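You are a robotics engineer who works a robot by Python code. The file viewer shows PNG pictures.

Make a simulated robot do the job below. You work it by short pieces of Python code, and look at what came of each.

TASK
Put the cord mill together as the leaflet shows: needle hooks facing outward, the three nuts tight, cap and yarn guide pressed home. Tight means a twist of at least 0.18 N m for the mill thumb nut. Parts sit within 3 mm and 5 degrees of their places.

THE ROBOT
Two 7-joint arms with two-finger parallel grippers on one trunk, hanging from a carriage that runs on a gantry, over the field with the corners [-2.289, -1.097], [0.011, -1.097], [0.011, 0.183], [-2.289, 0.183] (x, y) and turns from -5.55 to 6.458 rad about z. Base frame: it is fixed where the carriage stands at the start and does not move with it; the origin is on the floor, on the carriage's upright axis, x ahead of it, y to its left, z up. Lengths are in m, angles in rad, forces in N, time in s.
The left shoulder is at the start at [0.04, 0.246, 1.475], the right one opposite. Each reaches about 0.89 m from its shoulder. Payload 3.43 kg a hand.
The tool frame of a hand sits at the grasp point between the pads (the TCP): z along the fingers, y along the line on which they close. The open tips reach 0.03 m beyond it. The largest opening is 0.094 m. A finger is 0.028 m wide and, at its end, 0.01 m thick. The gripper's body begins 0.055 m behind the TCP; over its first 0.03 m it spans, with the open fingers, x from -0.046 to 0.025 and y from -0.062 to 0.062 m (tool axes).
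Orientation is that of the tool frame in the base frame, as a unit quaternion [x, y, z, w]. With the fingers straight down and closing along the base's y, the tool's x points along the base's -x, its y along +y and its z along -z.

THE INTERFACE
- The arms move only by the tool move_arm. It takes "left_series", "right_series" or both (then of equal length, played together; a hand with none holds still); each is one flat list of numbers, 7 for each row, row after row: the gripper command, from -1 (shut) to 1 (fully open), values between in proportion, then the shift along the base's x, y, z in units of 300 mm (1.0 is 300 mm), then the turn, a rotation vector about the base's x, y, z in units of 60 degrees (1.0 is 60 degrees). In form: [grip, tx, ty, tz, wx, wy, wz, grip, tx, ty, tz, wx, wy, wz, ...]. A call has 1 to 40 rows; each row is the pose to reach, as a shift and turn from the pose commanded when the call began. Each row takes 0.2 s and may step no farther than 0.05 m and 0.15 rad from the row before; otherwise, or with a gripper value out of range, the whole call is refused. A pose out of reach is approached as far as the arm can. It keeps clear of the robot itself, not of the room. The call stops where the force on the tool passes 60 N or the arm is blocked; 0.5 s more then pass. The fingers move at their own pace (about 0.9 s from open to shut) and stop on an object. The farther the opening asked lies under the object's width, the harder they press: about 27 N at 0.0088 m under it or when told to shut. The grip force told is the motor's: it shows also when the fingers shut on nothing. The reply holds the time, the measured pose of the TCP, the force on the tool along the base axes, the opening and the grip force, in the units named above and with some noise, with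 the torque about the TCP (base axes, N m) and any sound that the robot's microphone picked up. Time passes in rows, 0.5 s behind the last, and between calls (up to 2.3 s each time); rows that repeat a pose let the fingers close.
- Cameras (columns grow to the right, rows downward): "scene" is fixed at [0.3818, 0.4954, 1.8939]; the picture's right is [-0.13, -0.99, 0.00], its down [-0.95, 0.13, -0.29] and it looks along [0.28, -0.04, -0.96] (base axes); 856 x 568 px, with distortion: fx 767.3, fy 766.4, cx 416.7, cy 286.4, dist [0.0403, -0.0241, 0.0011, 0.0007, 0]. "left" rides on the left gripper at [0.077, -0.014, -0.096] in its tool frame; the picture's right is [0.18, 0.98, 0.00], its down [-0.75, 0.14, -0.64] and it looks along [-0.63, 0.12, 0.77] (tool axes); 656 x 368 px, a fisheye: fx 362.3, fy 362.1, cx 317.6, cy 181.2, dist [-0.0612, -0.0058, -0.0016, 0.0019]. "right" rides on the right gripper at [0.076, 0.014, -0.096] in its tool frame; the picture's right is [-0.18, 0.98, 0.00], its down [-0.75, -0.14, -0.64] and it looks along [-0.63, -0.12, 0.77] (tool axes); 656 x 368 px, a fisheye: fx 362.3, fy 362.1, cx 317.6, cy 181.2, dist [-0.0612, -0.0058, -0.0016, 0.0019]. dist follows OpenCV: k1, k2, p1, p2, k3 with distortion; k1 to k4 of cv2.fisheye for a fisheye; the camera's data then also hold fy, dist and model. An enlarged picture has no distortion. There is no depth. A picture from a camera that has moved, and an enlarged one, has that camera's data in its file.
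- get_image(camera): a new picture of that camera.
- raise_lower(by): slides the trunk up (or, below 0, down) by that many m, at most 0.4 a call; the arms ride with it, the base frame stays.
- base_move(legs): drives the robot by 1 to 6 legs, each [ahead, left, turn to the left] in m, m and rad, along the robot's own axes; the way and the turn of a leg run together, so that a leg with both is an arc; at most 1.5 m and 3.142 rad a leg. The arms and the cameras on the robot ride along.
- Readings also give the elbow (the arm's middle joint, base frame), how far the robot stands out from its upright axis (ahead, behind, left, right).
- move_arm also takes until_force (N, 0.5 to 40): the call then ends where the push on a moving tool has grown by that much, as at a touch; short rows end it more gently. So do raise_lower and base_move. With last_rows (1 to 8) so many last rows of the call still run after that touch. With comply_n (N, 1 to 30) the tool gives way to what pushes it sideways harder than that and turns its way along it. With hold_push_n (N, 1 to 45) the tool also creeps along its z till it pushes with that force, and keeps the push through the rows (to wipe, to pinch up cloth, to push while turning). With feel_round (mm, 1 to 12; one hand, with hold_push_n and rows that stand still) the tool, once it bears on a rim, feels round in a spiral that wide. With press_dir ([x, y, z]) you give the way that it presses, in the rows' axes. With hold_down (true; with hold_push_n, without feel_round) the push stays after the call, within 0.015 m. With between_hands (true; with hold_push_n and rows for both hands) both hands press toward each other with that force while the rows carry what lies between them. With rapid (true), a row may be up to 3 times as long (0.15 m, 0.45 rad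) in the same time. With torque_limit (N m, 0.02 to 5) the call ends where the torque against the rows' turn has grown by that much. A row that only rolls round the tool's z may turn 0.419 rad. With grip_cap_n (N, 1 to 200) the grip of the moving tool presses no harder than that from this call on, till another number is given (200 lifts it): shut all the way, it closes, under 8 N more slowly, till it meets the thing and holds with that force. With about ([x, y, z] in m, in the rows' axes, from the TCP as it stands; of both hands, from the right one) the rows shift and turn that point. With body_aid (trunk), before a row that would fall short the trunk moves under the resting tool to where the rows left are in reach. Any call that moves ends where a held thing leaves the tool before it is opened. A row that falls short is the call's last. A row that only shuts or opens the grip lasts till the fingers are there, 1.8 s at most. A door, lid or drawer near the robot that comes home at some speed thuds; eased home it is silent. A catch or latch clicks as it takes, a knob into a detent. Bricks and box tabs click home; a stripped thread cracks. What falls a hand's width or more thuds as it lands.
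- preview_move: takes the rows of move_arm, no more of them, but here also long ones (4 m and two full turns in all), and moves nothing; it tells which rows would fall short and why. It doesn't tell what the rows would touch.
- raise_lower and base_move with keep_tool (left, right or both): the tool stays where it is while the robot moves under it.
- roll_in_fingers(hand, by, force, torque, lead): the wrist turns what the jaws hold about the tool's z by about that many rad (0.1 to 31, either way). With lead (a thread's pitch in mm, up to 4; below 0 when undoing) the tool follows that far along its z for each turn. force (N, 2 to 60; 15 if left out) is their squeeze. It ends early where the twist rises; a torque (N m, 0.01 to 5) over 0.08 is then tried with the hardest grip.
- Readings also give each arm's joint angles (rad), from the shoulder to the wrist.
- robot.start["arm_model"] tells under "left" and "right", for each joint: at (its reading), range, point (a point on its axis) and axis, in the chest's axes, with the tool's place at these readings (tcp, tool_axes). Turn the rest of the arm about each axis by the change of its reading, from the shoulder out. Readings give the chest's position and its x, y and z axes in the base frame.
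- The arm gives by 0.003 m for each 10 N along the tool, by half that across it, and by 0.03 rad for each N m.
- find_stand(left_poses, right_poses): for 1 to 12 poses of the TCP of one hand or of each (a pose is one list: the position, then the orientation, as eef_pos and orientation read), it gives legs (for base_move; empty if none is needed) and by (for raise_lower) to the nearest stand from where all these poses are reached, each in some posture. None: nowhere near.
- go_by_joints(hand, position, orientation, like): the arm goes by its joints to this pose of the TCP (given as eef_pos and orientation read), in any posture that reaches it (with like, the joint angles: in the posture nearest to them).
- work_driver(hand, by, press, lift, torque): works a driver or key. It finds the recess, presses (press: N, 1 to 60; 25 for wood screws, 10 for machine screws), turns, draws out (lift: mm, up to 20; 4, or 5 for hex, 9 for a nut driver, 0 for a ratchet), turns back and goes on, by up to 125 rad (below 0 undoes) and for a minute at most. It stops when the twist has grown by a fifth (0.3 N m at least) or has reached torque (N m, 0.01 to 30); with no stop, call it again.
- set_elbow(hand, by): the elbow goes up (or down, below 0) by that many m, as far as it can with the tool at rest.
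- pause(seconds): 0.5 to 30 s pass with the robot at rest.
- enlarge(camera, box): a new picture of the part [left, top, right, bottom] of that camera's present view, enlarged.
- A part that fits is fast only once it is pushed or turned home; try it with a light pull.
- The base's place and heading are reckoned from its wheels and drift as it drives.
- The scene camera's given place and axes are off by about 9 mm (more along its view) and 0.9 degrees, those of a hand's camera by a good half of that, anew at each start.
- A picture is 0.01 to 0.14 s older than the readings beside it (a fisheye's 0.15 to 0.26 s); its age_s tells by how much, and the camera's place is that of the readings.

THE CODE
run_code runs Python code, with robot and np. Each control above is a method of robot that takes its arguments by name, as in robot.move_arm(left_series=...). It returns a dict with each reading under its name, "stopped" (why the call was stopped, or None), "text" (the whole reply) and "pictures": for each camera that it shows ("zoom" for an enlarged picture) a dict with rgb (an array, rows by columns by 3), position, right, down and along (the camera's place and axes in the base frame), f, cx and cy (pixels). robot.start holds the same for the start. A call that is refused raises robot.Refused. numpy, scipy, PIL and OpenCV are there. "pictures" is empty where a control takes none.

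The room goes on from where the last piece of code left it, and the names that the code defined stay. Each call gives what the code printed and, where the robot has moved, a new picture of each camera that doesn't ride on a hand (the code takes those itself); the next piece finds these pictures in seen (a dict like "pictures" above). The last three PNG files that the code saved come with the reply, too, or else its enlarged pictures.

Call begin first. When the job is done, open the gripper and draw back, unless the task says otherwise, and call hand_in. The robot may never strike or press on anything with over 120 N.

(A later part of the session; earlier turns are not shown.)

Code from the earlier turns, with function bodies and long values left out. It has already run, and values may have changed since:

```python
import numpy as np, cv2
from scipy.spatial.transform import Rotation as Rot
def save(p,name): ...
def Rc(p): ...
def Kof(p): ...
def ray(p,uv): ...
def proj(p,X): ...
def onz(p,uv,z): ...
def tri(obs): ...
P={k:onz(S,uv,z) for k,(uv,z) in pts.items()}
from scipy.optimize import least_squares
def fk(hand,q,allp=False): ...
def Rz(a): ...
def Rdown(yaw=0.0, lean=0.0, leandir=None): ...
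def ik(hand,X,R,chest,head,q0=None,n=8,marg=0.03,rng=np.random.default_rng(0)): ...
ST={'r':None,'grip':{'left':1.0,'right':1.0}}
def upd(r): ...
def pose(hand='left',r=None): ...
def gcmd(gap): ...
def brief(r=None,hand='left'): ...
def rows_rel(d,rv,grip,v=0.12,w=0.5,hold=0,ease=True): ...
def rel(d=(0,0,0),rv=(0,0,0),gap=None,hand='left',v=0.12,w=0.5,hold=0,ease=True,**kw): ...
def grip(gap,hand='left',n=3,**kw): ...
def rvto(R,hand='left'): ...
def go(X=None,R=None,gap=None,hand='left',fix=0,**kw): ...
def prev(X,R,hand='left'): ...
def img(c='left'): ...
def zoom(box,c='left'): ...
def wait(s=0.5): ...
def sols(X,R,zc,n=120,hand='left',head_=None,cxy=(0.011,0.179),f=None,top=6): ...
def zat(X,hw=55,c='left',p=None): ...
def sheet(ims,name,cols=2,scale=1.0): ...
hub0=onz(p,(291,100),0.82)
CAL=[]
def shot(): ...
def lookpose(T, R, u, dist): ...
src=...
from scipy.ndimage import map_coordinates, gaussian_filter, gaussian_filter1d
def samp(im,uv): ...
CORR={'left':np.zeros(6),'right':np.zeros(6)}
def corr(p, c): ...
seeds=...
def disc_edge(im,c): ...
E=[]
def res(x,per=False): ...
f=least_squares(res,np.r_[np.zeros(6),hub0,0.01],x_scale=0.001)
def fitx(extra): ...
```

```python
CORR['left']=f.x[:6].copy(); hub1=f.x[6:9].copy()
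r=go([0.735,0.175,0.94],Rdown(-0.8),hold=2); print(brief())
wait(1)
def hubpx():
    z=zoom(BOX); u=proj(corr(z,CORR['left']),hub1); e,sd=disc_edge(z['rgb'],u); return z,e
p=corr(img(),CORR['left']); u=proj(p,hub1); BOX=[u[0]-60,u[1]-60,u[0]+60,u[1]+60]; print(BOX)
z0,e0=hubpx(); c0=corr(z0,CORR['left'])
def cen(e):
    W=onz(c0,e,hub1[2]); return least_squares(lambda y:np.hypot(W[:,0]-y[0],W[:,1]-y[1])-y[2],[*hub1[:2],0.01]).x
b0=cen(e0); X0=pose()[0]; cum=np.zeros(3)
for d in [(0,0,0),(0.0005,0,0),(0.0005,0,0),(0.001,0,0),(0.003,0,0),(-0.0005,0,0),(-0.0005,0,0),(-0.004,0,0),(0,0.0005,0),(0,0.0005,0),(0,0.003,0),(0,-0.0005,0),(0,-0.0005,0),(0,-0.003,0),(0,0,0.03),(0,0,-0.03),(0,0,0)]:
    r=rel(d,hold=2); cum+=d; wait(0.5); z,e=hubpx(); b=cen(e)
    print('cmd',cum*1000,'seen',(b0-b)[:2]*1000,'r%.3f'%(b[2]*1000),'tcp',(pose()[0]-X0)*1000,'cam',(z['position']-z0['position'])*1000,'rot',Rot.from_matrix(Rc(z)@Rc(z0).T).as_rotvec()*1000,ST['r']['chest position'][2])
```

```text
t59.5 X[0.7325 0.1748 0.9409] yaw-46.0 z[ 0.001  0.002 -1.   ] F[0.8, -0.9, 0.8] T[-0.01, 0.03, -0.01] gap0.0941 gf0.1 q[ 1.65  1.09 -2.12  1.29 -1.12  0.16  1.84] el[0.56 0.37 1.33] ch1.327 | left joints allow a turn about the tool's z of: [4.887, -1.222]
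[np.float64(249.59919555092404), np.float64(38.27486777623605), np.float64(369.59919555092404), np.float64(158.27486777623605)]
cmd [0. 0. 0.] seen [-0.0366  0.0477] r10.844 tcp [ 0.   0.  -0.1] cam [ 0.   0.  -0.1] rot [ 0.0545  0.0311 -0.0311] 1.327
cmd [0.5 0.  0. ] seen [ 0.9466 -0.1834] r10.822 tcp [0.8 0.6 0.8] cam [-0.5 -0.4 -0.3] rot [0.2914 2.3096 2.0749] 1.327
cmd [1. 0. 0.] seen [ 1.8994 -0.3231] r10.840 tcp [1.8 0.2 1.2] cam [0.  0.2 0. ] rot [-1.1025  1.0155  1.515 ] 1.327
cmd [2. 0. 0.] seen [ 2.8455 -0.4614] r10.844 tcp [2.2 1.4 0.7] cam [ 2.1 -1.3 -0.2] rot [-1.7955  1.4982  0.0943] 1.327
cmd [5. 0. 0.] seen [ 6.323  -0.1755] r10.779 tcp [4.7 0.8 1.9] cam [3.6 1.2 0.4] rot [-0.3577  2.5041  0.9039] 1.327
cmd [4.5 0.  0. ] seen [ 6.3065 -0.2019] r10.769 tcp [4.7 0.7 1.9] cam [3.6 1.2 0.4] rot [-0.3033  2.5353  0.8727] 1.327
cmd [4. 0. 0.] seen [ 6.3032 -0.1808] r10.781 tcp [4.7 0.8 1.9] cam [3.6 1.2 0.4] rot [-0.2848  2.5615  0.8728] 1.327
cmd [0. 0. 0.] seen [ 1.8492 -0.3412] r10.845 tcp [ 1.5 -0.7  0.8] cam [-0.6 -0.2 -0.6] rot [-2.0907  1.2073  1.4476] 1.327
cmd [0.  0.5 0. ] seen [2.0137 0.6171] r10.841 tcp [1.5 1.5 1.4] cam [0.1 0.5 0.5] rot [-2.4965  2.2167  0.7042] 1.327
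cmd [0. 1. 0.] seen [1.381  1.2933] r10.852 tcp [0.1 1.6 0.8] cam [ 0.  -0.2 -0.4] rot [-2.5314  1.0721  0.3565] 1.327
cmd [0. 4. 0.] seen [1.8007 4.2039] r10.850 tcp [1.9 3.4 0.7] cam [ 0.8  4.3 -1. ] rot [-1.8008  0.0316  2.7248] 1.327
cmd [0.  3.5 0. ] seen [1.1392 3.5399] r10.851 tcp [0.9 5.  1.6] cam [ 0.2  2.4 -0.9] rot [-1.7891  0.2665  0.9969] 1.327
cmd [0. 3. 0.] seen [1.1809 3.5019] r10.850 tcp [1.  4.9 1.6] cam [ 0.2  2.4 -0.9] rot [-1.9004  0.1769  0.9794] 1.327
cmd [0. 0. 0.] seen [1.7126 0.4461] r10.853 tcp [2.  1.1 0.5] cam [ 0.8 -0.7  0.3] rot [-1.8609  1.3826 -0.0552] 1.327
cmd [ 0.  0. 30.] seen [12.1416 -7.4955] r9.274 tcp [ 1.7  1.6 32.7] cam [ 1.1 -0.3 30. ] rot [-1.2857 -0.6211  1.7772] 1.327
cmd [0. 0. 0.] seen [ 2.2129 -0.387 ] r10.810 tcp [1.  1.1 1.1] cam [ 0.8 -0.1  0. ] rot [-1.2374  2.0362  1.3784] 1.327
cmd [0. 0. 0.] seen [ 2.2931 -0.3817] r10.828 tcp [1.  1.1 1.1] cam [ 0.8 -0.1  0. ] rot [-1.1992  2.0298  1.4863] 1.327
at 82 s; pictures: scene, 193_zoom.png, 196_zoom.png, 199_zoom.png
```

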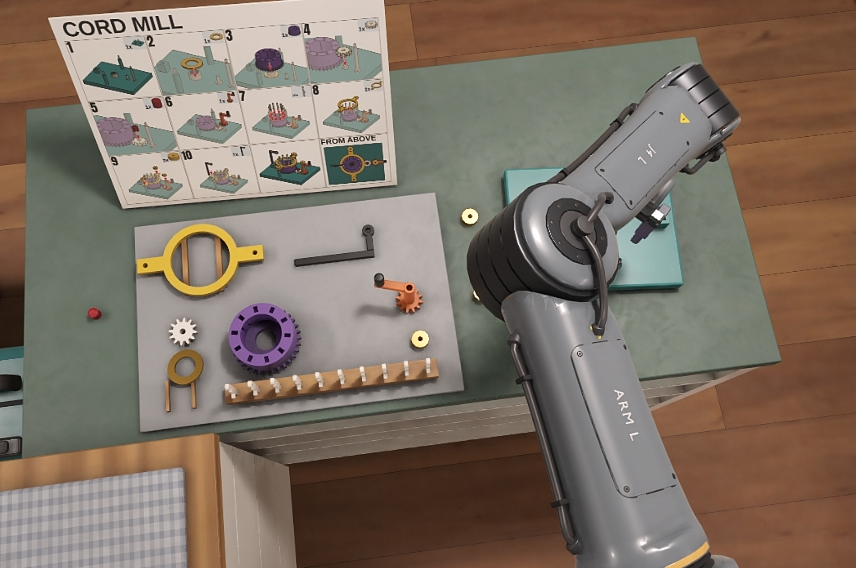

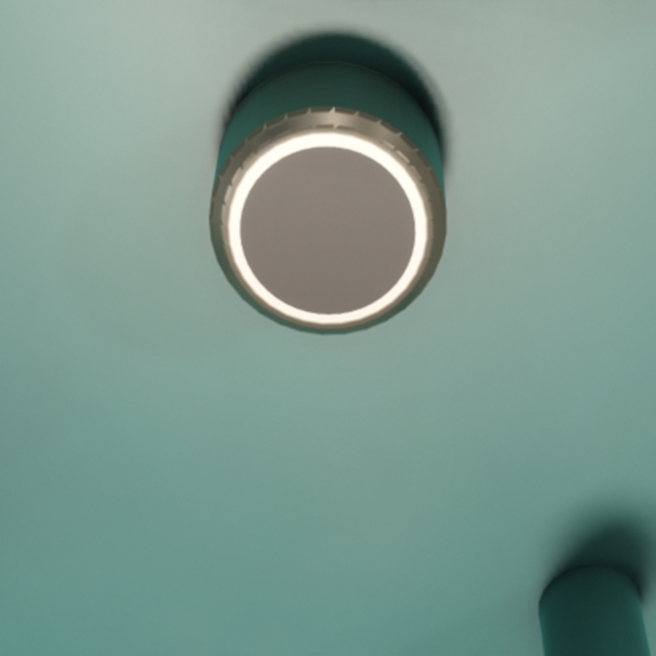

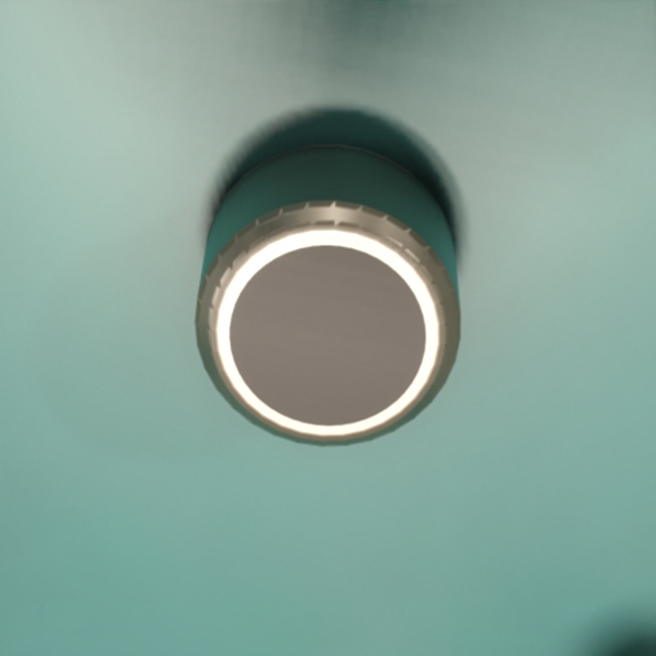

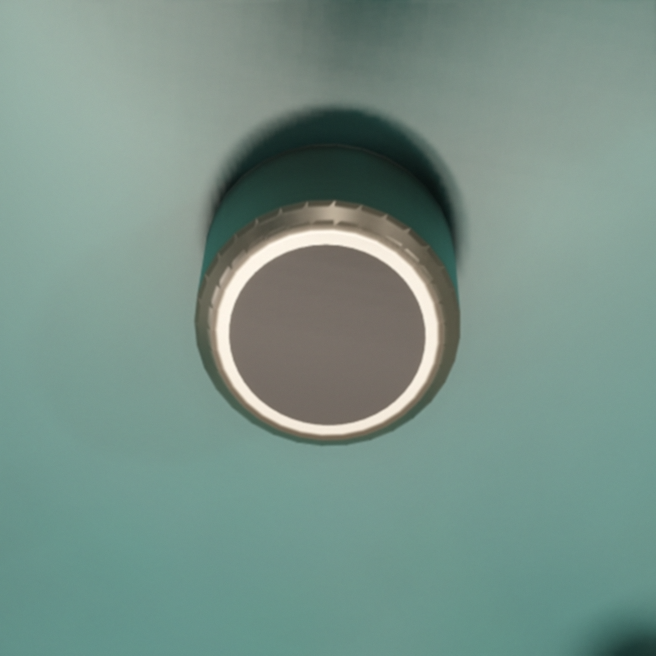

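```python
FG=[]
for g in (0.094,0.06,0.03,0.008,0.0):
    r=grip(g,n=5); r=wait(0.5); p=img()
    z=zoom([150,0,500,300]); FG.append({'r':r,'p':p,'z':z,'gap':r['left_finger_gap']}); print(brief())
sheet([f_['z'] for f_ in FG]+[zoom([260,50,380,170])],'a.png',cols=3,scale=0.8)
r=grip(0.094)
```

```text
t83.2 X[0.735  0.1755 0.9393] yaw-46.0 z[ 0.003  0.001 -1.   ] F[-1.4, -0.6, 0.8] T[0.01, 0.04, -0.01] gap0.0941 gf0.0 q[ 1.63  1.09 -2.09  1.28 -1.13  0.15  1.83] el[0.56 0.37 1.32] ch1.327
t85.5 X[0.735  0.1755 0.9393] yaw-46.0 z[ 0.003  0.001 -1.   ] F[-0.6, 0.7, 0.1] T[0.0, 0.02, 0.0] gap0.06 gf0.0 q[ 1.63  1.09 -2.09  1.28 -1.13  0.15  1.83] el[0.56 0.37 1.32] ch1.327
t87.6 X[0.735  0.1755 0.9393] yaw-46.0 z[ 0.003  0.001 -1.   ] F[-0.6, 0.2, 0.0] T[-0.01, 0.04, 0.01] gap0.0302 gf0.1 q[ 1.63  1.09 -2.09  1.28 -1.13  0.15  1.83] el[0.56 0.37 1.32] ch1.327
t89.8 X[0.735  0.1755 0.9393] yaw-46.0 z[ 0.002  0.004 -1.   ] F[0.4, -0.6, 0.6] T[0.02, -0.03, 0.0] gap0.008 gf0.1 q[ 1.63  1.09 -2.09  1.28 -1.13  0.15  1.83] el[0.56 0.37 1.32] ch1.327
t91.9 X[0.735  0.1755 0.9392] yaw-46.0 z[ 0.002  0.004 -1.   ] F[-0.4, 1.0, 0.0] T[0.01, 0.01, 0.05] gap0.0001 gf21.1 q[ 1.63  1.09 -2.09  1.28 -1.13  0.15  1.83] el[0.56 0.37 1.32] ch1.327
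at 94 s; pictures: scene, a.png
```

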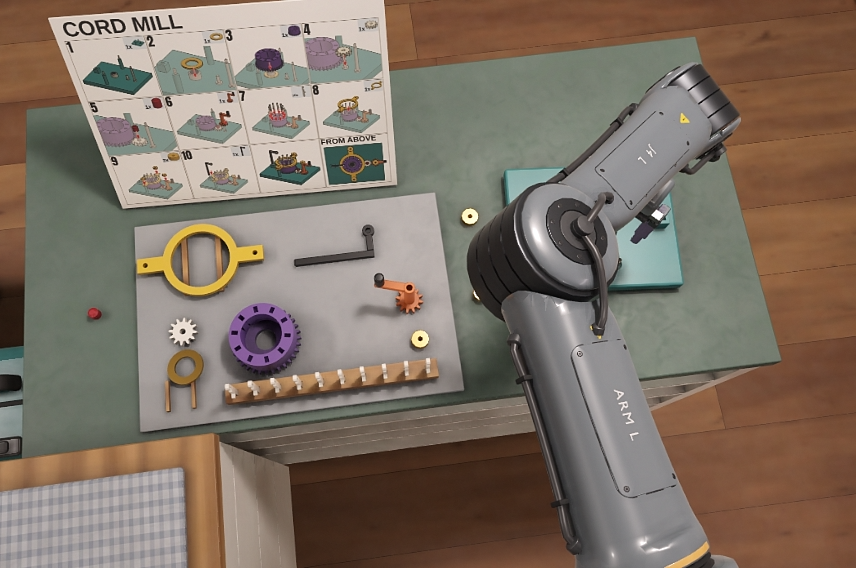

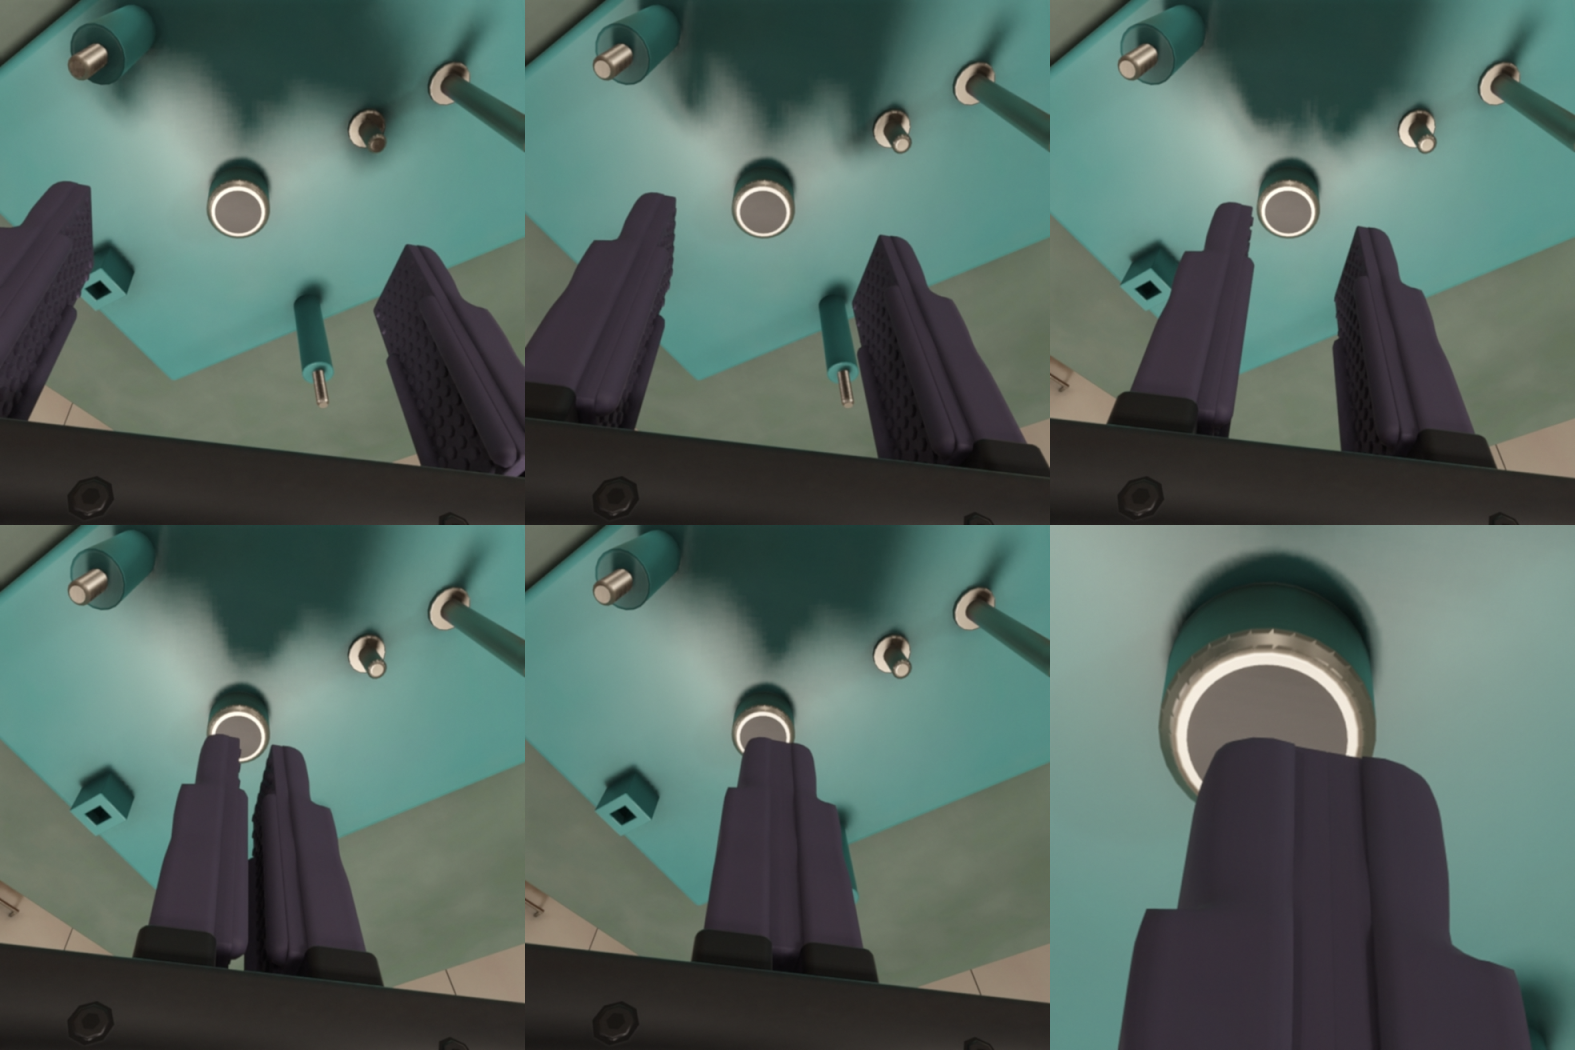

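```python
def orth(R):
    U,_,V=np.linalg.svd(R); return U@V
tn=np.mean([(np.array(c['hub']['position'])-pose('left',c['r'])[0])@pose('left',c['r'])[1] for c in CAL],0)
Rn=orth(np.mean([pose('left',c['r'])[1].T@Rc(c['hub']) for c in CAL],0)); print(tn,Rn)
src = r'''
def orth(R):
    U,_,V=np.linalg.svd(R); return U@V
def fused(p,r,hand='left'):
    tn,Rn=NOM[hand]
    X1,R1=pose(hand,r); R2=orth(Rc(p))@Rn.T; R=orth(0.35*R1+0.65*R2); X2=np.array(p['position'])-R@tn
    return (X1+X2)/2,R
def cam_at(p,X,R,c=None,hand='left'):
    tn,Rn=NOM[hand]; c=CORR[hand] if c is None else c
    q={k:v for k,v in p.items()}
    q['position']=X+R@(tn+Rn@c[:3]); Rw=R@Rn@Rot.from_rotvec(c[3:6]).as_matrix(); q['right'],q['down'],q['along']=Rw.T
    q['X']=X; q['R']=R
    return q
def fix(p,r=None,hand='left',c=None):
    X,R=fused(p,r or ST['r'],hand); return cam_at(p,X,R,c,hand)
def intool(p,hand='left',c=None): return cam_at(p,np.zeros(3),np.eye(3),c,hand)
'''
open('h6.py','w').write(src); exec(src)
NOM={'left':(np.array([0.077,-0.014,-0.096]),Rn)}
def res(x,per=False):
    o=[]
    for c,e in zip(CAL,E):
        p=fix(c['hub'],c['r'],c=x[:6]); W=onz(p,e[::4],x[8]); d=np.hypot(W[:,0]-x[6],W[:,1]-x[7])-x[9]
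        g=least_squares(lambda y:np.hypot(W[:,0]-y[0],W[:,1]-y[1])-y[2],x[[6,7,9]],method='lm').x
        o.append((g-x[[6,7,9]])*1000/[0.4,0.4,0.03])
    return np.r_[np.concatenate(o),x[:3]/0.005,x[3:6]/0.009]
f=least_squares(res,np.r_[np.zeros(6),hub0,0.01],x_scale=0.001,diff_step=None); print(f.x, np.std(f.fun), np.sqrt(np.diag(np.linalg.inv(f.jac.T@f.jac)))); print(f.fun[:-6].reshape(-1,3).std(0))
CORR['left']=f.x[:6].copy(); hub1=f.x[6:9].copy(); print('tool-frame shift',Rn@f.x[:3])
def fingerpt(obs,sgn):
    ob=[]
    for i,uv in obs:
        p=intool(FG[i]['z']); p['position']=p['position']-np.array([0,sgn*FG[i]['gap']/2,0]); ob.append((p,np.array(uv)/0.8))
    return tri(ob)
print(fingerpt([(0,(407,245)),(1,(355,235)),(2,(308,227)),(3,(272,220))],1))
print(fingerpt([(0,(374,312)),(1,(328,304)),(2,(285,298))],1))
print(fingerpt([(0,(90,186)),(1,(151,197)),(2,(202,206)),(3,(240,213))],-1))
```

```text
[ 0.0765 -0.0141 -0.0959] [[ 0.1843 -0.7535 -0.6311]
 [ 0.9829  0.1415  0.1181]
 [ 0.0003 -0.6421  0.7666]]
[-0.0009 -0.0031  0.0095 -0.0083  0.0063 -0.0023  0.7496  0.1605  0.8416  0.011 ] 0.9650068294043855 [0.0008 0.0007 0.0008 0.0025 0.0033 0.0031 0.0001 0.0001 0.0005 0.    ]
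[1.1427 0.8532 0.8782]
tool-frame shift [-0.0038 -0.0002  0.0093]
(array([0.0143, 0.0007, 0.0294]), [0.2, 0.0, 0.0, 0.2])
(array([-0.0126,  0.0004,  0.0285]), [0.2, 0.2, 0.1])
(array([ 0.0147, -0.0011,  0.03  ]), [0.1, 0.0, 0.1, 0.1])
at 94 s; pictures: none, as the robot has not moved
```

```python
def fres(c):
    old=CORR['left']; CORR['left']=c
    a=fingerpt([(0,(407,245)),(1,(355,235)),(2,(308,227)),(3,(272,220))],1)[0]; b=fingerpt([(0,(374,312)),(1,(328,304)),(2,(285,298))],1)[0]; d=fingerpt([(0,(90,186)),(1,(151,197)),(2,(202,206)),(3,(240,213))],-1)[0]
    CORR['left']=old
    return np.array([((a[0]+d[0])/2+b[0])/2/0.0004,(a[1]+d[1])/2/0.0002,((a[2]+d[2])/2-0.03)/0.0005,(a[1]-b[1])/0.0003])
f=least_squares(lambda x:np.r_[res(x),fres(x[:6])],f.x,x_scale=0.001); print(f.x,f.fun[-4:],np.std(f.fun))
CORR['left']=f.x[:6].copy(); hub1=f.x[6:9].copy()
src = r'''
def ortho(p,c,z,half=0.05,n=700,grid=0.01,yaw=0.0,marks=()):
    # top view: up = +x (turned by yaw), left = +y
    s=(np.arange(n)+0.5)/n*2*half-half; A,B=np.meshgrid(s,s); R2=Rz(yaw)[:2,:2]
    XY=np.stack([-B,-A],-1)@R2.T+np.array(c[:2]); W=np.c_[XY.reshape(-1,2),np.full(n*n,z)]
    u=proj(p,W).reshape(n,n,2).astype(np.float32); o=cv2.remap(p['rgb'],u[...,0],u[...,1],cv2.INTER_CUBIC)
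    def px(X):
        d=R2.T@(np.array(X[:2])-c[:2]); return (int(round((-d[1]+half)/2/half*n-0.5)),int(round((-d[0]+half)/2/half*n-0.5)))
    if grid:
        ov=o.copy(); k=int(half/grid)
        for i in range(-k,k+1):
            t=int(round((i*grid+half)/2/half*n-0.5)); col=(255,0,0) if i==0 else (255,255,0)
            cv2.line(ov,(t,0),(t,n),col,1); cv2.line(ov,(0,t),(n,t),col,1)
        o=cv2.addWeighted(ov,0.35,o,0.65,0)
    for m in marks: cv2.drawMarker(o,px(m),(0,255,0),cv2.MARKER_CROSS,9,1)
    return o
def opx(c,uv,half=0.05,n=700,yaw=0.0):
    d=(np.array(uv,float)+0.5)/n*2*half-half; return np.array(c[:2])+Rz(yaw)[:2,:2]@np.array([-d[1],-d[0]])
def circ(c,r,n=72,a0=0,a1=2*np.pi):
    a=np.linspace(a0,a1,n,endpoint=False); return np.array(c)+r*np.c_[np.cos(a),np.sin(a),0*a]
def draw(p,curves,col=(0,255,0),dots=True):
    o=(p['rgb']).copy()
    for C in curves:
        u=proj(p,C).reshape(-1,2)
        if dots:
            for q in u:
                if np.all(np.abs(q)<1e4): cv2.circle(o,(int(round(q[0]*8)),int(round(q[1]*8))),8,col,-1,cv2.LINE_AA,3)
        else: cv2.polylines(o,[np.round(u*8).astype(np.int32)],True,col,1,cv2.LINE_AA,3)
    return o
def crop(p,X,hw=60,out=300,im=None):
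    u=proj(p,X); s=out/(2*hw); M=np.array([[s,0,out/2-u[0]*s],[0,s,out/2-u[1]*s]])
    return cv2.warpAffine(p['rgb'] if im is None else im,M,(out,out),flags=cv2.INTER_CUBIC)
def edges(p,C,T,win=6,sig=1.0,pol=0,ch=None):
    # C points, T tangents; returns edge pixels, normals, strengths
    u=proj(p,C).reshape(-1,2); t=proj(p,C+T*1e-4).reshape(-1,2)-u; t/=np.linalg.norm(t,axis=1)[:,None]; nn=np.c_[t[:,1],-t[:,0]]
    key=('g',sig)
    if key not in p: p[key]=[gaussian_filter(p['rgb'][...,k].astype(float),sig) for k in range(3)]
    s=np.arange(-win-1,win+1.01,0.25); uv=u[:,None,:]+nn[:,None,:]*s[None,:,None]
    D=np.stack([np.gradient(sum(samp(g,uv+t[:,None,:]*o) for o in(-1,0,1))/3,axis=1)*4 for g in p[key]],-1)
    D=gaussian_filter1d(D,2,axis=1)
    G=np.linalg.norm(D,axis=-1) if ch is None else (np.abs(D@ch) if pol==0 else pol*(D@ch))
    G[:,:4]=0; G[:,-4:]=0; j=G.argmax(1); H,W=p['rgb'].shape[:2]
    ok=(u[:,0]>3)&(u[:,0]<W-4)&(u[:,1]>3)&(u[:,1]<H-4)&(j>4)&(j<len(s)-5)
    return u+nn*s[j][:,None],nn,G.max(1)*ok
def track(views,model,x0,wins=(8,4,2),thr=2.0,prior=None,**kw):
    # model(x,i)->(C,T) for view i
    x=np.array(x0,float)
    for w in wins:
        obs=[]
        for i,p in enumerate(views):
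            C,T=model(x,i); e,nn,g=edges(p,C,T,w,**kw); obs.append((e,nn,g>thr))
        def rs(y):
            o=[((proj(p,model(y,i)[0]).reshape(-1,2)-e)*nn).sum(1)[ok] for i,(p,(e,nn,ok)) in enumerate(zip(views,obs))]
            o=np.concatenate(o)
            return o if prior is None else np.r_[o,(y-x0)/prior]
        f=least_squares(rs,x,loss='cauchy',f_scale=max(0.5,w/5),x_scale=1e-3); x=f.x
    return x,(int(sum(o[2].sum() for o in obs)),float(np.mean(np.abs(f.fun)<1)),float(np.median(np.abs(f.fun))))
def circT(c,r,n=72,a0=0,a1=2*np.pi):
    a=np.linspace(a0,a1,n,endpoint=False); return np.array(c)+r*np.c_[np.cos(a),np.sin(a),0*a],np.c_[-np.sin(a),np.cos(a),0*a]
def polyT(V,m=8,closed=True,marg=0.15):
    V=np.array(V,float); C=[];T=[]
    for i in range(len(V) if closed else len(V)-1):
        a,b=V[i],V[(i+1)%len(V)]; s=np.linspace(marg,1-marg,m)[:,None]; C.append(a+(b-a)*s); T.append(np.tile((b-a)/np.linalg.norm(b-a),(m,1)))
    return np.vstack(C),np.vstack(T)
def cat(*L): return np.vstack([l[0] for l in L]),np.vstack([l[1] for l in L])
'''
open('h7.py','w').write(src); exec(src)
W=[fix(c['wide'],c['r']) for c in CAL]
def T(*obs): return tri([(W[i],np.array(uv)/0.6) for i,uv in obs])
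print('shaft top',T((0,(360,119)),(4,(114,31)),(9,(114,160)),(11,(287,18)),(14,(326,31))))
print('shaft collar',T((0,(303,69)),(2,(279,163)),(9,(102,62)),(11,(238,39)),(7,(95,242))))
print('pin top',T((0,(253,113)),(1,(272,197)),(2,(235,180)),(9,(145,129)),(12,(330,88))))
print('postF top',T((0,(225,296)),(1,(141,286)),(2,(160,309)),(12,(237,225)),(10,(307,139))))
print('postN top',T((0,(38,74)),(1,(289,58)),(5,(210,88)),(12,(207,50)),(6,(186,288))))
print('sock',T((0,(69,221)),(1,(68,97)),(3,(158,235)),(5,(212,230)),(8,(294,145)),(7,(271,101))))
print('corner',T((0,(126,283)),(3,(236,277)),(4,(100,255)),(11,(175,298))))
```

```text
[-0.0008 -0.0027  0.0101 -0.0065  0.0056 -0.0025  0.7496  0.1605  0.8417  0.0109] [ 1.1019 -0.1419  0.1026  1.0246] 0.9631770957570882
shaft top (array([0.7593, 0.2625, 0.9053]), [0.5, 0.6, 0.5, 1.2, 0.6])
shaft collar (array([0.7595, 0.2624, 0.8247]), [1.3, 0.9, 0.4, 0.1, 0.6])
pin top (array([0.7552, 0.2261, 0.8463]), [0.7, 0.3, 0.2, 0.4, 0.7])
postF top (array([0.8278, 0.1531, 0.8975]), [0.3, 0.6, 1.1, 0.6, 0.4])
postN top (array([0.7071, 0.1622, 0.8828]), [39.0, 38.1, 117.9, 21.0, 35.8])
sock (array([0.7416, 0.0761, 0.8448]), [0.6, 0.7, 0.9, 0.8, 0.7, 0.3])
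corner (array([0.737 , 0.1647, 0.9739]), [12.8, 7.5, 17.3, 35.6])
at 94 s; pictures: none, as the robot has not moved
```

```python
src = r'''
def look(pts=(),hw=60,hand='left',wide=True):
    r=wait(0.5); p=fix(img(hand),r,hand); out={'p':p,'r':r,'z':[]}
    for X in pts:
        h=hw
        if isinstance(X,tuple) and len(X)==2: X,h=X
        u=proj(p,X); H,W_=p['rgb'].shape[:2]
        b=[max(0,u[0]-h),max(0,u[1]-h),min(W_,u[0]+h),min(H,u[1]+h)]
        if b[2]-b[0]<10 or b[3]-b[1]<10: out['z'].append(None); continue
        out['z'].append(cam_at(zoom(b,hand),p['X'],p['R'],hand=hand))
    if wide: out['w']=cam_at(zoom([150,0,500,300],hand),p['X'],p['R'],hand=hand)
    return out
'''
open('h8.py','w').write(src); exec(src)
OFF=np.array([-0.012,-0.006,0.012])
r=go([0.66,0.45,1.0],Rdown(-0.3),v=0.2); print(brief())
r=go([0.63,0.66,1.0],Rdown(0.0),v=0.2); print(brief())
V1=look(); 
r=go([0.61,0.76,0.96],Rdown(0.0),v=0.2); print(brief())
V2=look([P['washer']+OFF,P['idler']+OFF])
sheet([V1['w'],V2['w'],V2['z'][0],V2['z'][1]],'a.png'); sheet([V1['p'],V2['p']],'b.png')
```

```text
t96.1 X[0.6589 0.4503 1.0018] yaw-17.4 z[-0.003 -0.004 -1.   ] F[1.1, -0.4, -0.2] T[0.03, -0.02, 0.01] gap0.0933 gf0.1 q[ 1.52  1.88 -1.73  1.68 -1.37 -0.    1.9 ] el[0.42 0.59 1.32] ch1.3282 | left joints allow a turn about the tool's z of: [4.887, -1.047]
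t98.2 X[0.6311 0.6599 0.9983] yaw0.1 z[ 0.002 -0.002 -1.   ] F[-0.6, 0.0, 0.3] T[0.03, -0.01, -0.01] gap0.0933 gf0.1 q[ 1.22  2.09 -1.73  1.35 -1.14  0.26  1.73] el[0.36 0.62 1.37] ch1.3275 | left joints allow a turn about the tool's z of: [6.109, -1.396]
t100.0 X[0.6091 0.7586 0.9609] yaw0.1 z[-0.     0.002 -1.   ] F[-0.4, 0.3, -0.9] T[-0.02, -0.01, -0.01] gap0.0933 gf0.1 q[ 1.26  2.01 -2.04  1.02 -0.96  0.48  1.55] el[0.38 0.61 1.35] ch1.3275 | left joints allow a turn about the tool's z of: [5.934, -1.92]
at 100 s; pictures: scene, a.png, b.png
```

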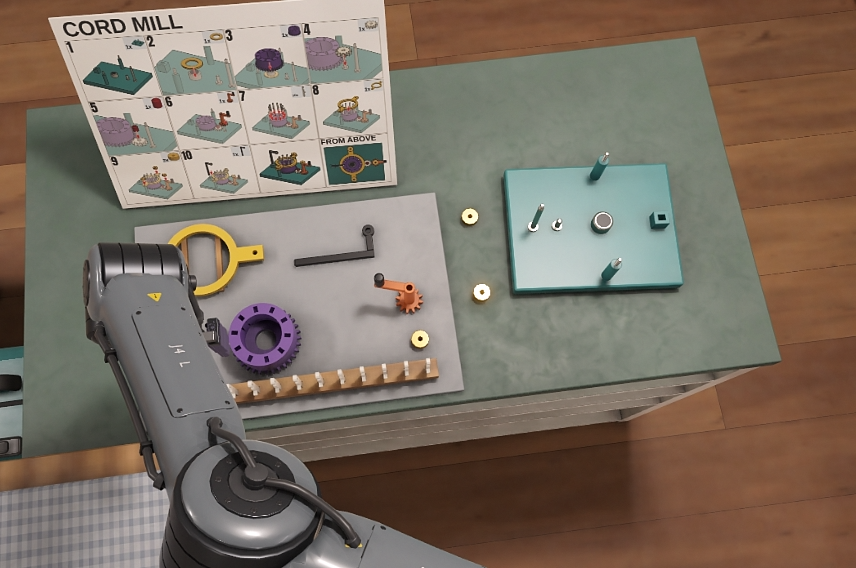

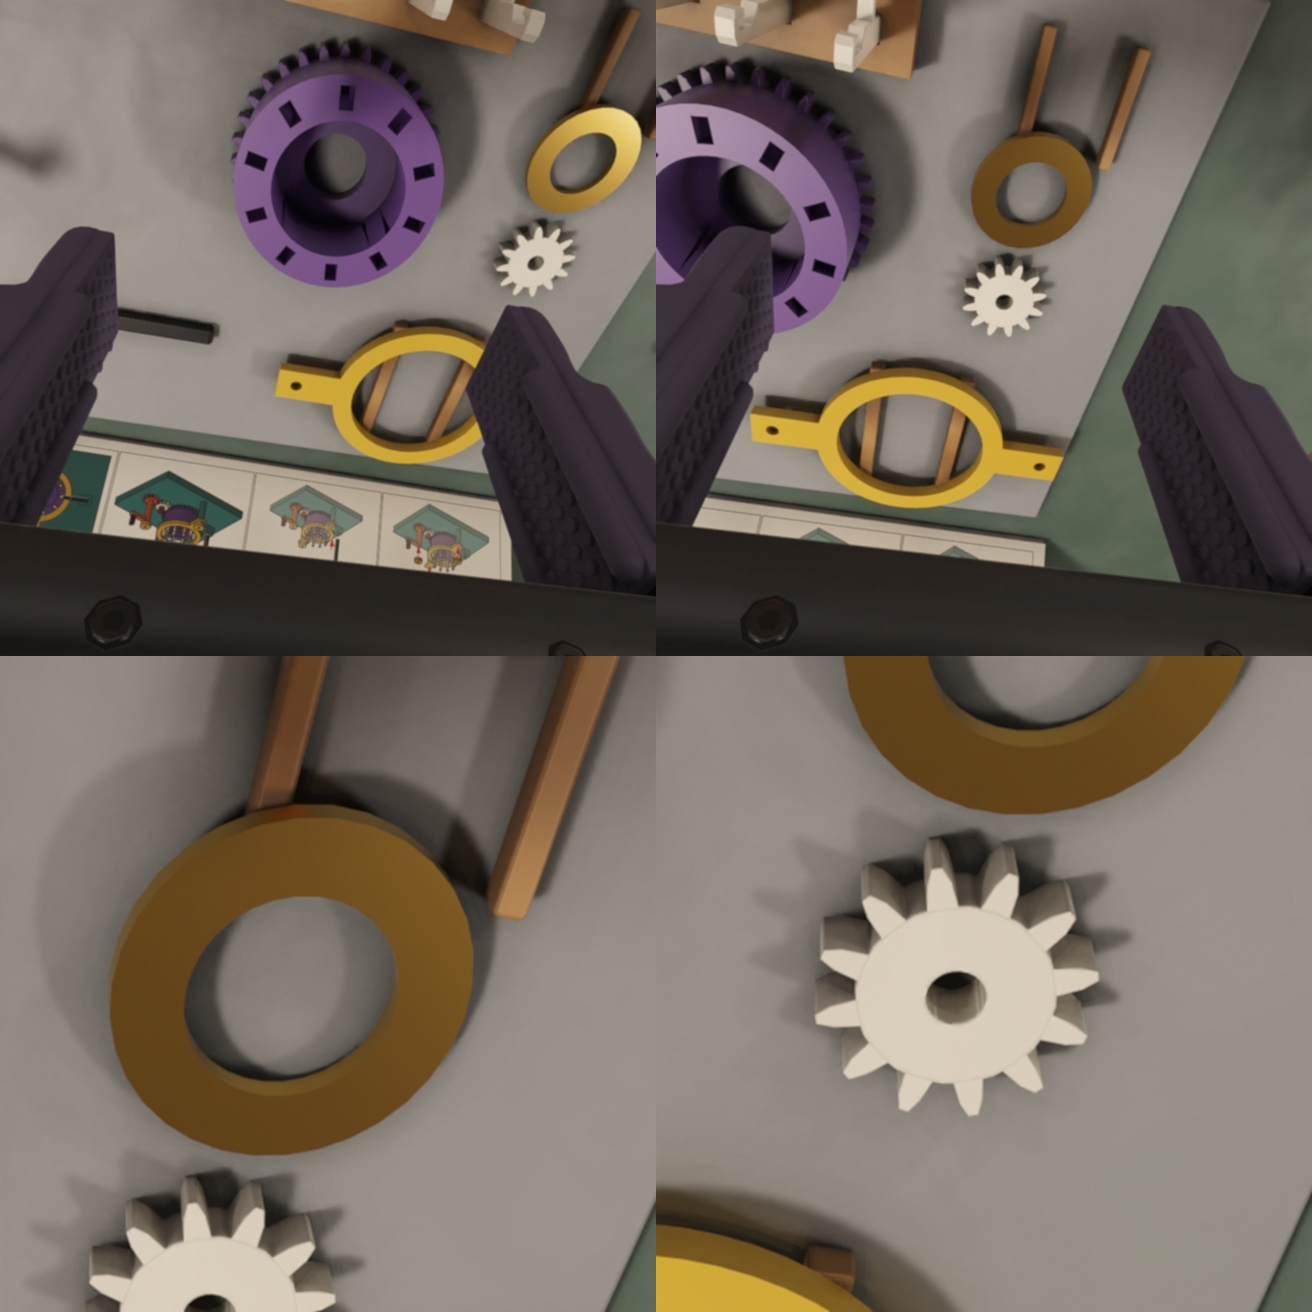

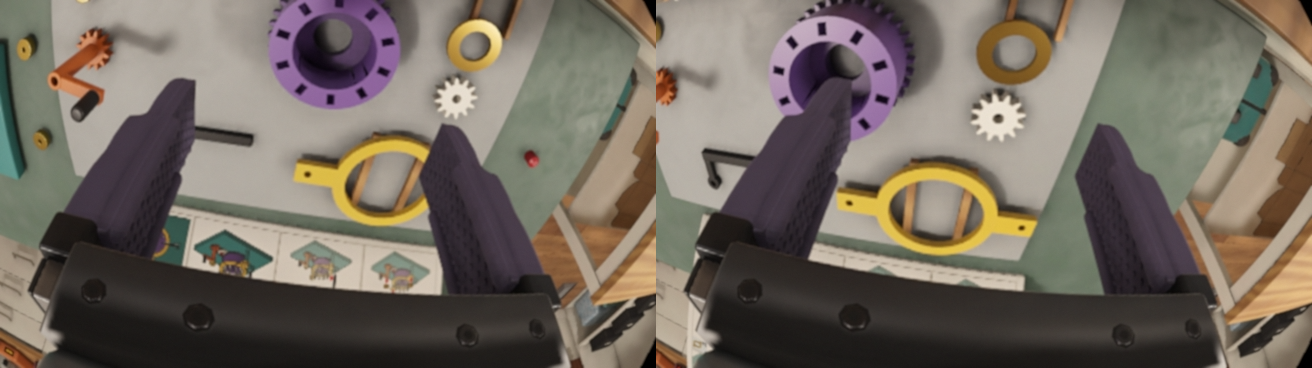

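```python
w0,e=tri([(V1['w'],(584,160)),(V2['z'][0],(291,989-656))]); print(w0,e)
i0,e=tri([(V1['w'],(536,263)),(V2['z'][1],(956-656,997-656))]); print(i0,e)
c0=np.array([0.642,0.672,0.85])
r=go([0.62,0.81,0.95],Rdown(-1.4),v=0.2,w=0.8); print(brief())
V3=look([w0,i0,(c0,100)])
sheet([V3['w'],V3['z'][0],V3['z'][1],V3['z'][2]],'a.png')
```

```text
[0.6134 0.7894 0.8144] [0.3, 0.3]
[0.6669 0.7903 0.8162] [0.5, 0.5]
t103.7 X[0.6212 0.8107 0.9499] yaw-80.3 z[-0.006 -0.    -1.   ] F[-0.7, -0.2, 0.0] T[0.02, 0.0, -0.01] gap0.0933 gf0.0 q[ 1.04  1.82 -2.4   0.8  -0.35  0.87  0.56] el[0.42 0.58 1.34] ch1.3275 | left joints allow a turn about the tool's z of: [4.189, -2.967]
at 104 s; pictures: scene, a.png
```

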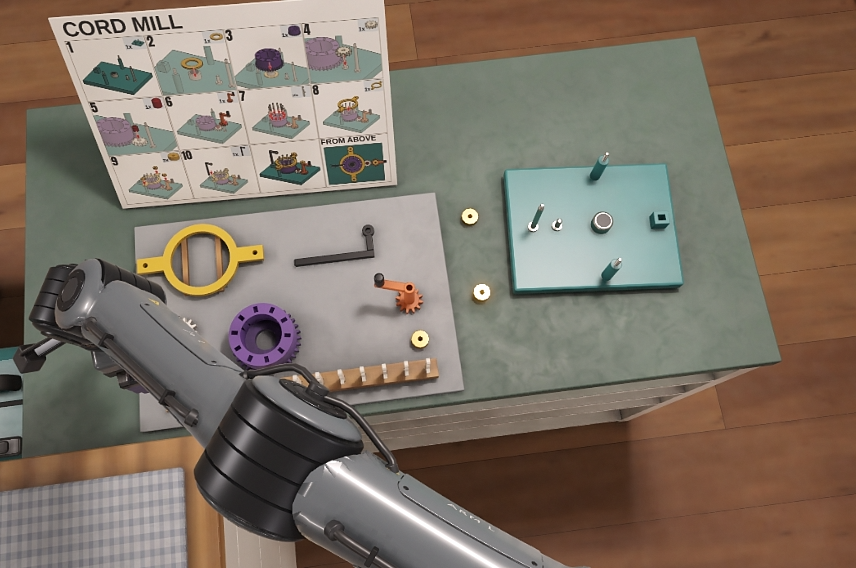

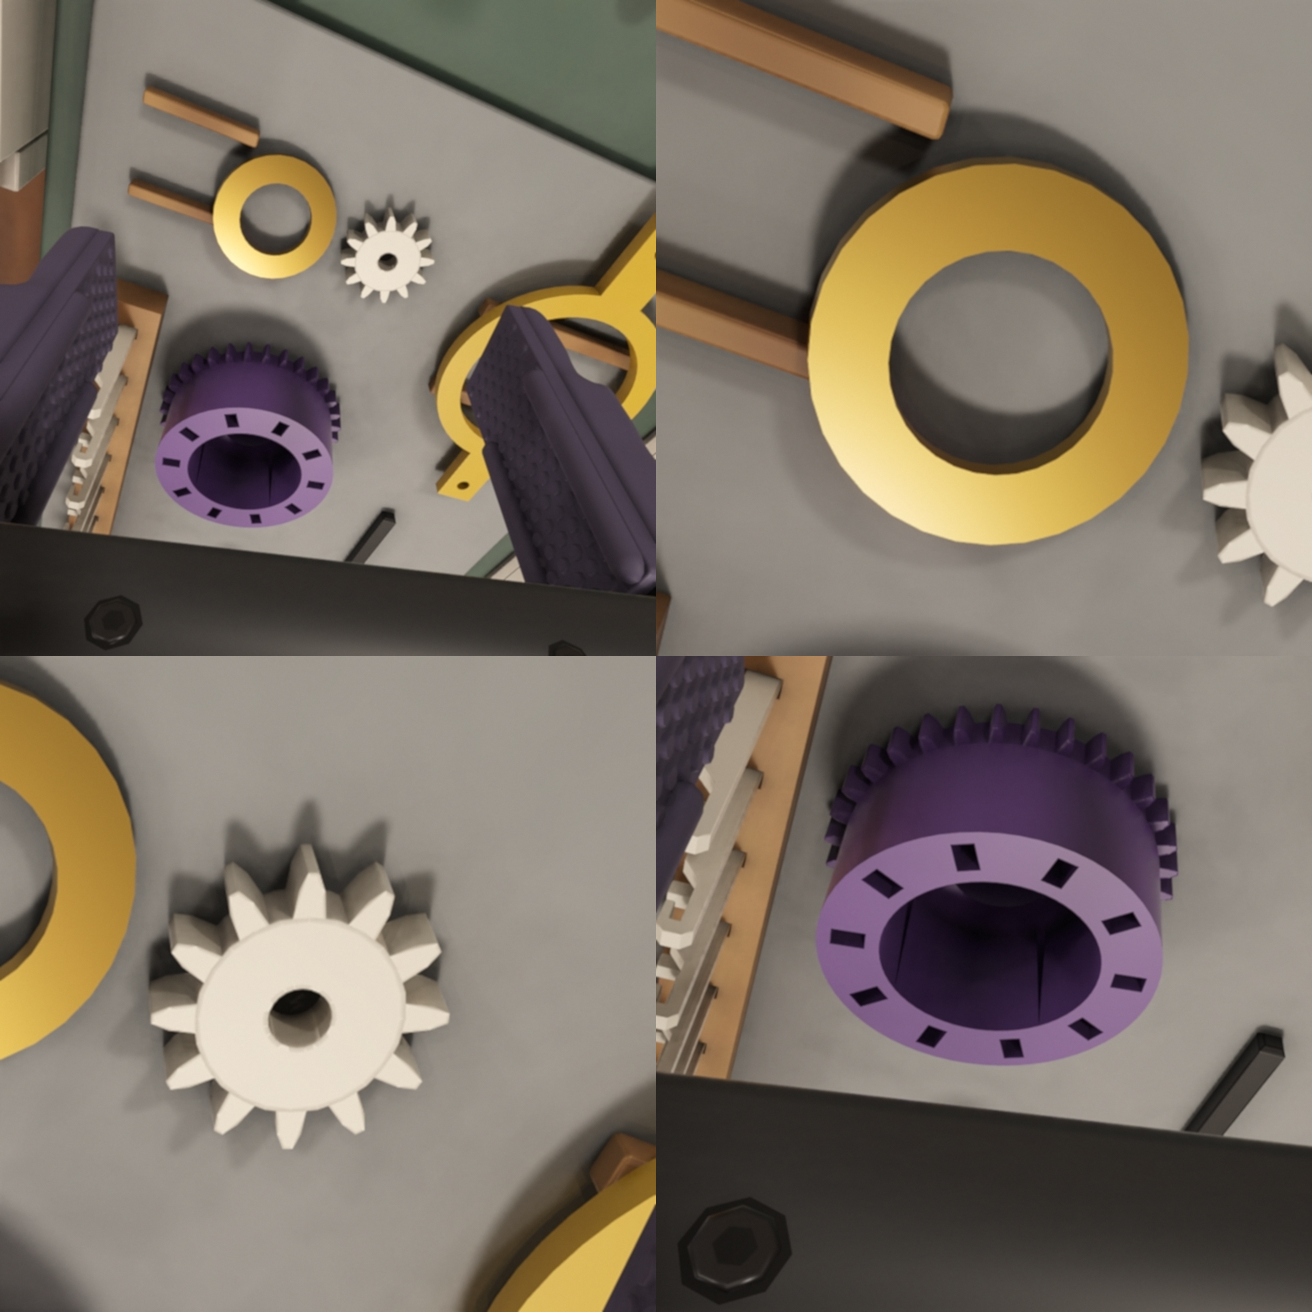

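```python
def tilt(CT,c,a,b):
    R=Rot.from_rotvec([a,b,0]).as_matrix(); return (CT[0]-c)@R.T+c,CT[1]@R.T
views=[V2['z'][0],V3['z'][0],V1['w']]
def wm(x,i):
    c=x[:3]; return tilt(cat(circT(c,x[5]),circT(c,x[6])),c,x[3],x[4])
x,q=track(views,wm,np.r_[w0,0,0.15,0.025,0.0145],wins=(20,10,5,3,2)); print(x,q); WX=x
ims=[draw(v,[wm(x,0)[0]]) for v in views]
c0,e=tri([(V1['w'],(338,184)),(V3['z'][2],(990-656,955-656))]); print(c0,e)
views=[V1['w'],V3['z'][2]]
def cm(x,i): return cat(circT(x[:3],x[3]),circT(x[:3],x[4]))
x,q=track(views,cm,np.r_[c0,0.043,0.027],wins=(12,6,3,2)); print(x,q); CX=x
ims.append(draw(views[1],[cm(x,0)[0]]))
sheet(ims,'a.png')
print('rail end top',tri([(V2['z'][0],(509,912-656)),(V3['z'][0],(940-656,122))]))
print('rail end top',tri([(V2['w'],(1051-656,27)),(V3['w'],(129,190))]))
print('mat corner',tri([(V2['w'],(1036-656,516)),(V1['w'],(1,1))])[0]*0)
print('idler',tri([(V2['z'][1],(956-656,997-656)),(V3['z'][1],(300,1019-656))]))
print('rack corner',tri([(V2['w'],(911-656,77)),(V3['w'],(163,312))]))
```

```text
[ 0.6145  0.7893  0.8157 -0.1046  0.1552  0.026   0.0153] (383, 0.6892950391644909, 0.5115539242682731)
[0.6371 0.672  0.8497] [1.1, 1.1]
[0.6384 0.6725 0.8525 0.0451 0.029 ] (257, 0.8365758754863813, 0.35837920723225625)
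rail end top (array([0.5973, 0.816 , 0.8145]), [0.3, 0.3])
rail end top (array([0.5544, 0.7801, 0.8147]), [0.2, 0.2])
mat corner [0. 0. 0.]
idler (array([0.666 , 0.7897, 0.8175]), [0.3, 0.3])
rack corner (array([0.5785, 0.7329, 0.8224]), [0.6, 0.6])
at 104 s; pictures: a.png
```

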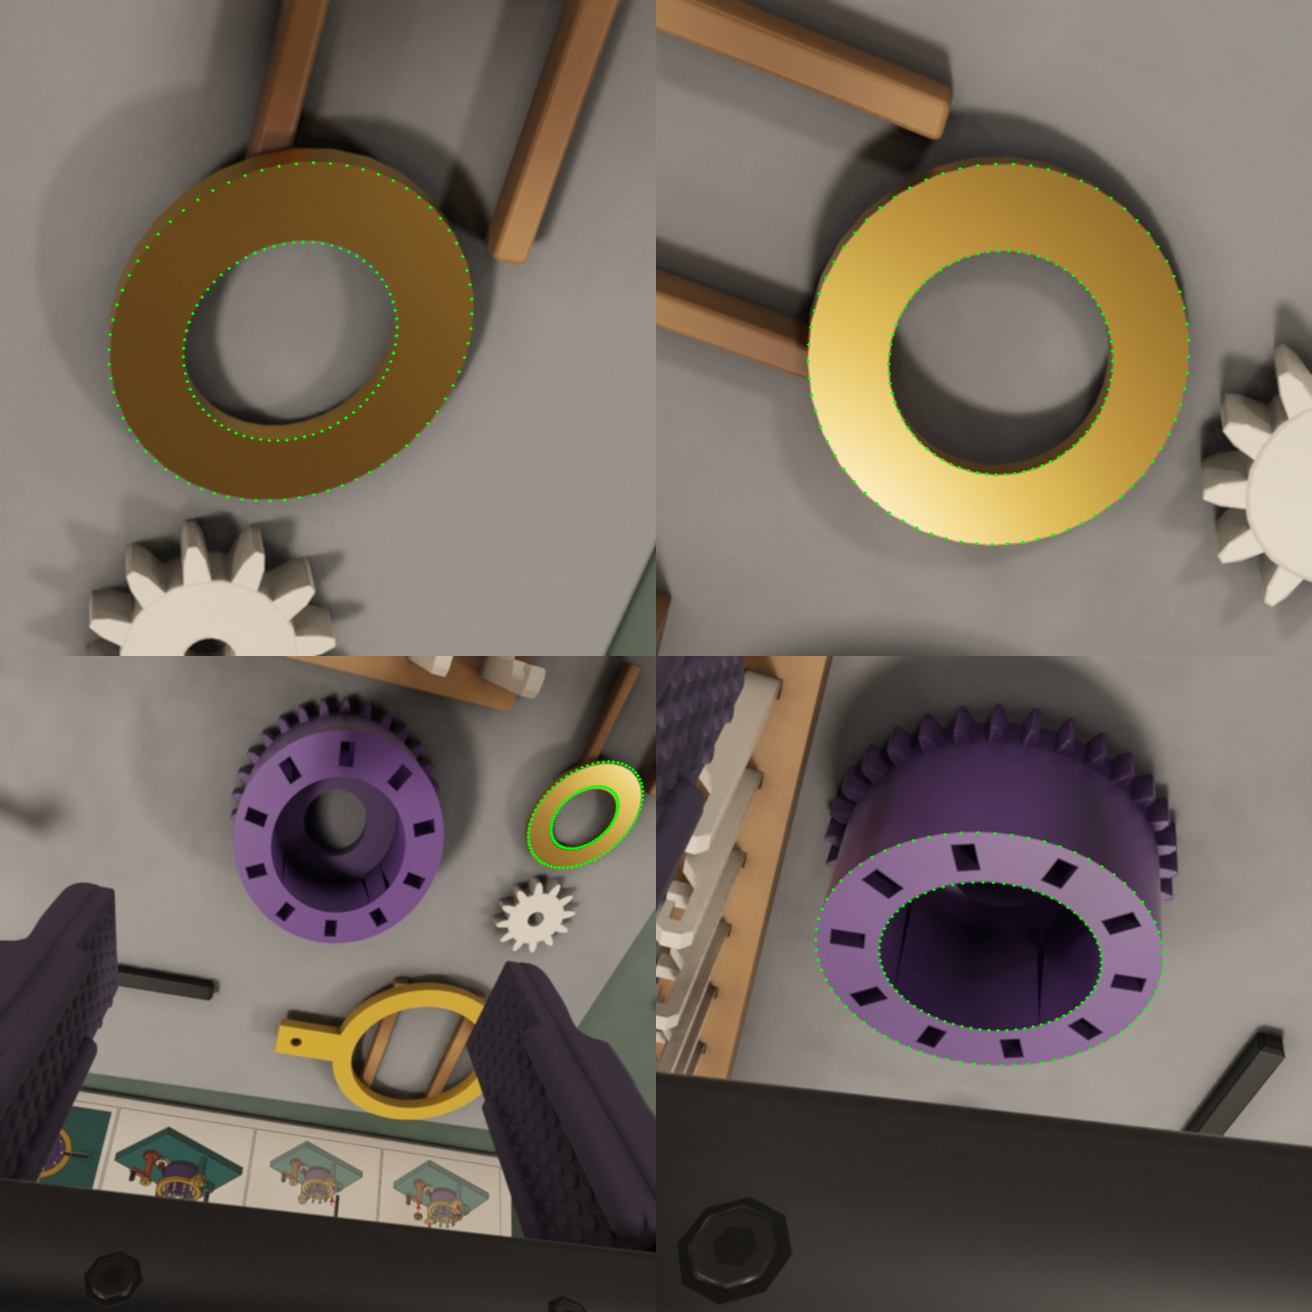

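```python
src = r'''
def est(hand='left'):
    return fused(img(hand),ST['r'],hand)
def go2(X=None,R=None,gap=None,hand='left',fix=0,tol=0.0008,**kw):
    X0,R0=est(hand); X=X0 if X is None else np.array(X,float); R=R0 if R is None else R
    r=rel(X-X0,Rot.from_matrix(R@R0.T).as_rotvec(),gap,hand,**kw)
    for i in range(fix):
        if r['stopped']: break
        X0,R0=est(hand); rv=Rot.from_matrix(R@R0.T).as_rotvec()
        if np.linalg.norm(X-X0)<tol and np.linalg.norm(rv)<0.006: break
        r=rel(X-X0,rv,None,hand,hold=1)
    return r
def yawnow(hand='left'):
    R=pose(hand)[1]; y=np.arctan2(-R[0,1],R[1,1]); q7=ST['r'][hand+'_joint angles'][6]
    return y if (y<0.7 and not (y>-0.0 and q7<-1.5)) else y-2*np.pi
def goy(X,yaw,gap=None,v=0.2,w=0.9,**kw):
    # fingers down; turns the long way if need be (yaw kept within -5.5..0.7)
    X0,R0=est(); y0=yawnow(); X=np.array(X,float); n=int(np.ceil(abs(yaw-y0)/2.4)) or 1
    for i in range(1,n):
        r=go2(X0+(X-X0)*i/n,Rdown(y0+(yaw-y0)*i/n),gap,v=v,w=w)
        if r['stopped']: return r
    return go2(X,Rdown(yaw),gap,v=v,w=w,**kw)
def meanF(s=1.0,hand='left'):
    r=wait(s); return np.array(r[hand+'_force']),np.array(r[hand+'_wrist_torque'])
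'''
open('h9.py','w').write(src); exec(src)
r=upd(robot.raise_lower(by=-0.11,keep_tool='left')); print(brief())
r=goy([0.6175,0.7893,0.90],-np.pi,gap=0.066,fix=1); print(brief())
V4=look([WX[:3]],hw=70)
x,q=track([V4['z'][0]],lambda y,i:wm(np.r_[y[:2],WX[2],y[2:4],WX[5:]],i),np.r_[WX[:2],WX[3:5]],wins=(20,10,5,3,2)); print(x,q,V4['p']['X'])
sheet([V4['w'],draw(V4['z'][0],[wm(np.r_[x[:2],WX[2],x[2:4],WX[5:]],0)[0]])],'a.png'); save(V4['p'],'b.png')
```

```text
t106.5 X[0.6214 0.8109 0.9503] yaw-80.2 z[-0.003 -0.    -1.   ] F[-0.2, -0.1, -0.1] T[-0.02, 0.0, 0.0] gap0.0933 gf0.1 q[ 0.64  2.   -1.88  0.92 -0.6   0.92  0.38] el[0.41 0.58 1.3 ] ch1.2194
t110.9 X[0.6173 0.7901 0.9009] yaw-180.0 z[ 0.002  0.    -1.   ] F[-0.2, 0.3, -0.1] T[0.01, -0.04, 0.04] gap0.0654 gf0.0 q[ 0.32  1.94 -1.99  1.07  0.11  0.84 -0.79] el[0.43 0.56 1.31] ch1.2194 | left joints allow a turn about the tool's z of: [3.142, -5.061]
[ 0.6138  0.7892 -0.1106  0.1646] (141, 0.9432624113475178, 0.3254274947300375) [0.6179 0.7901 0.9007]
at 111 s; pictures: scene, a.png, b.png
```

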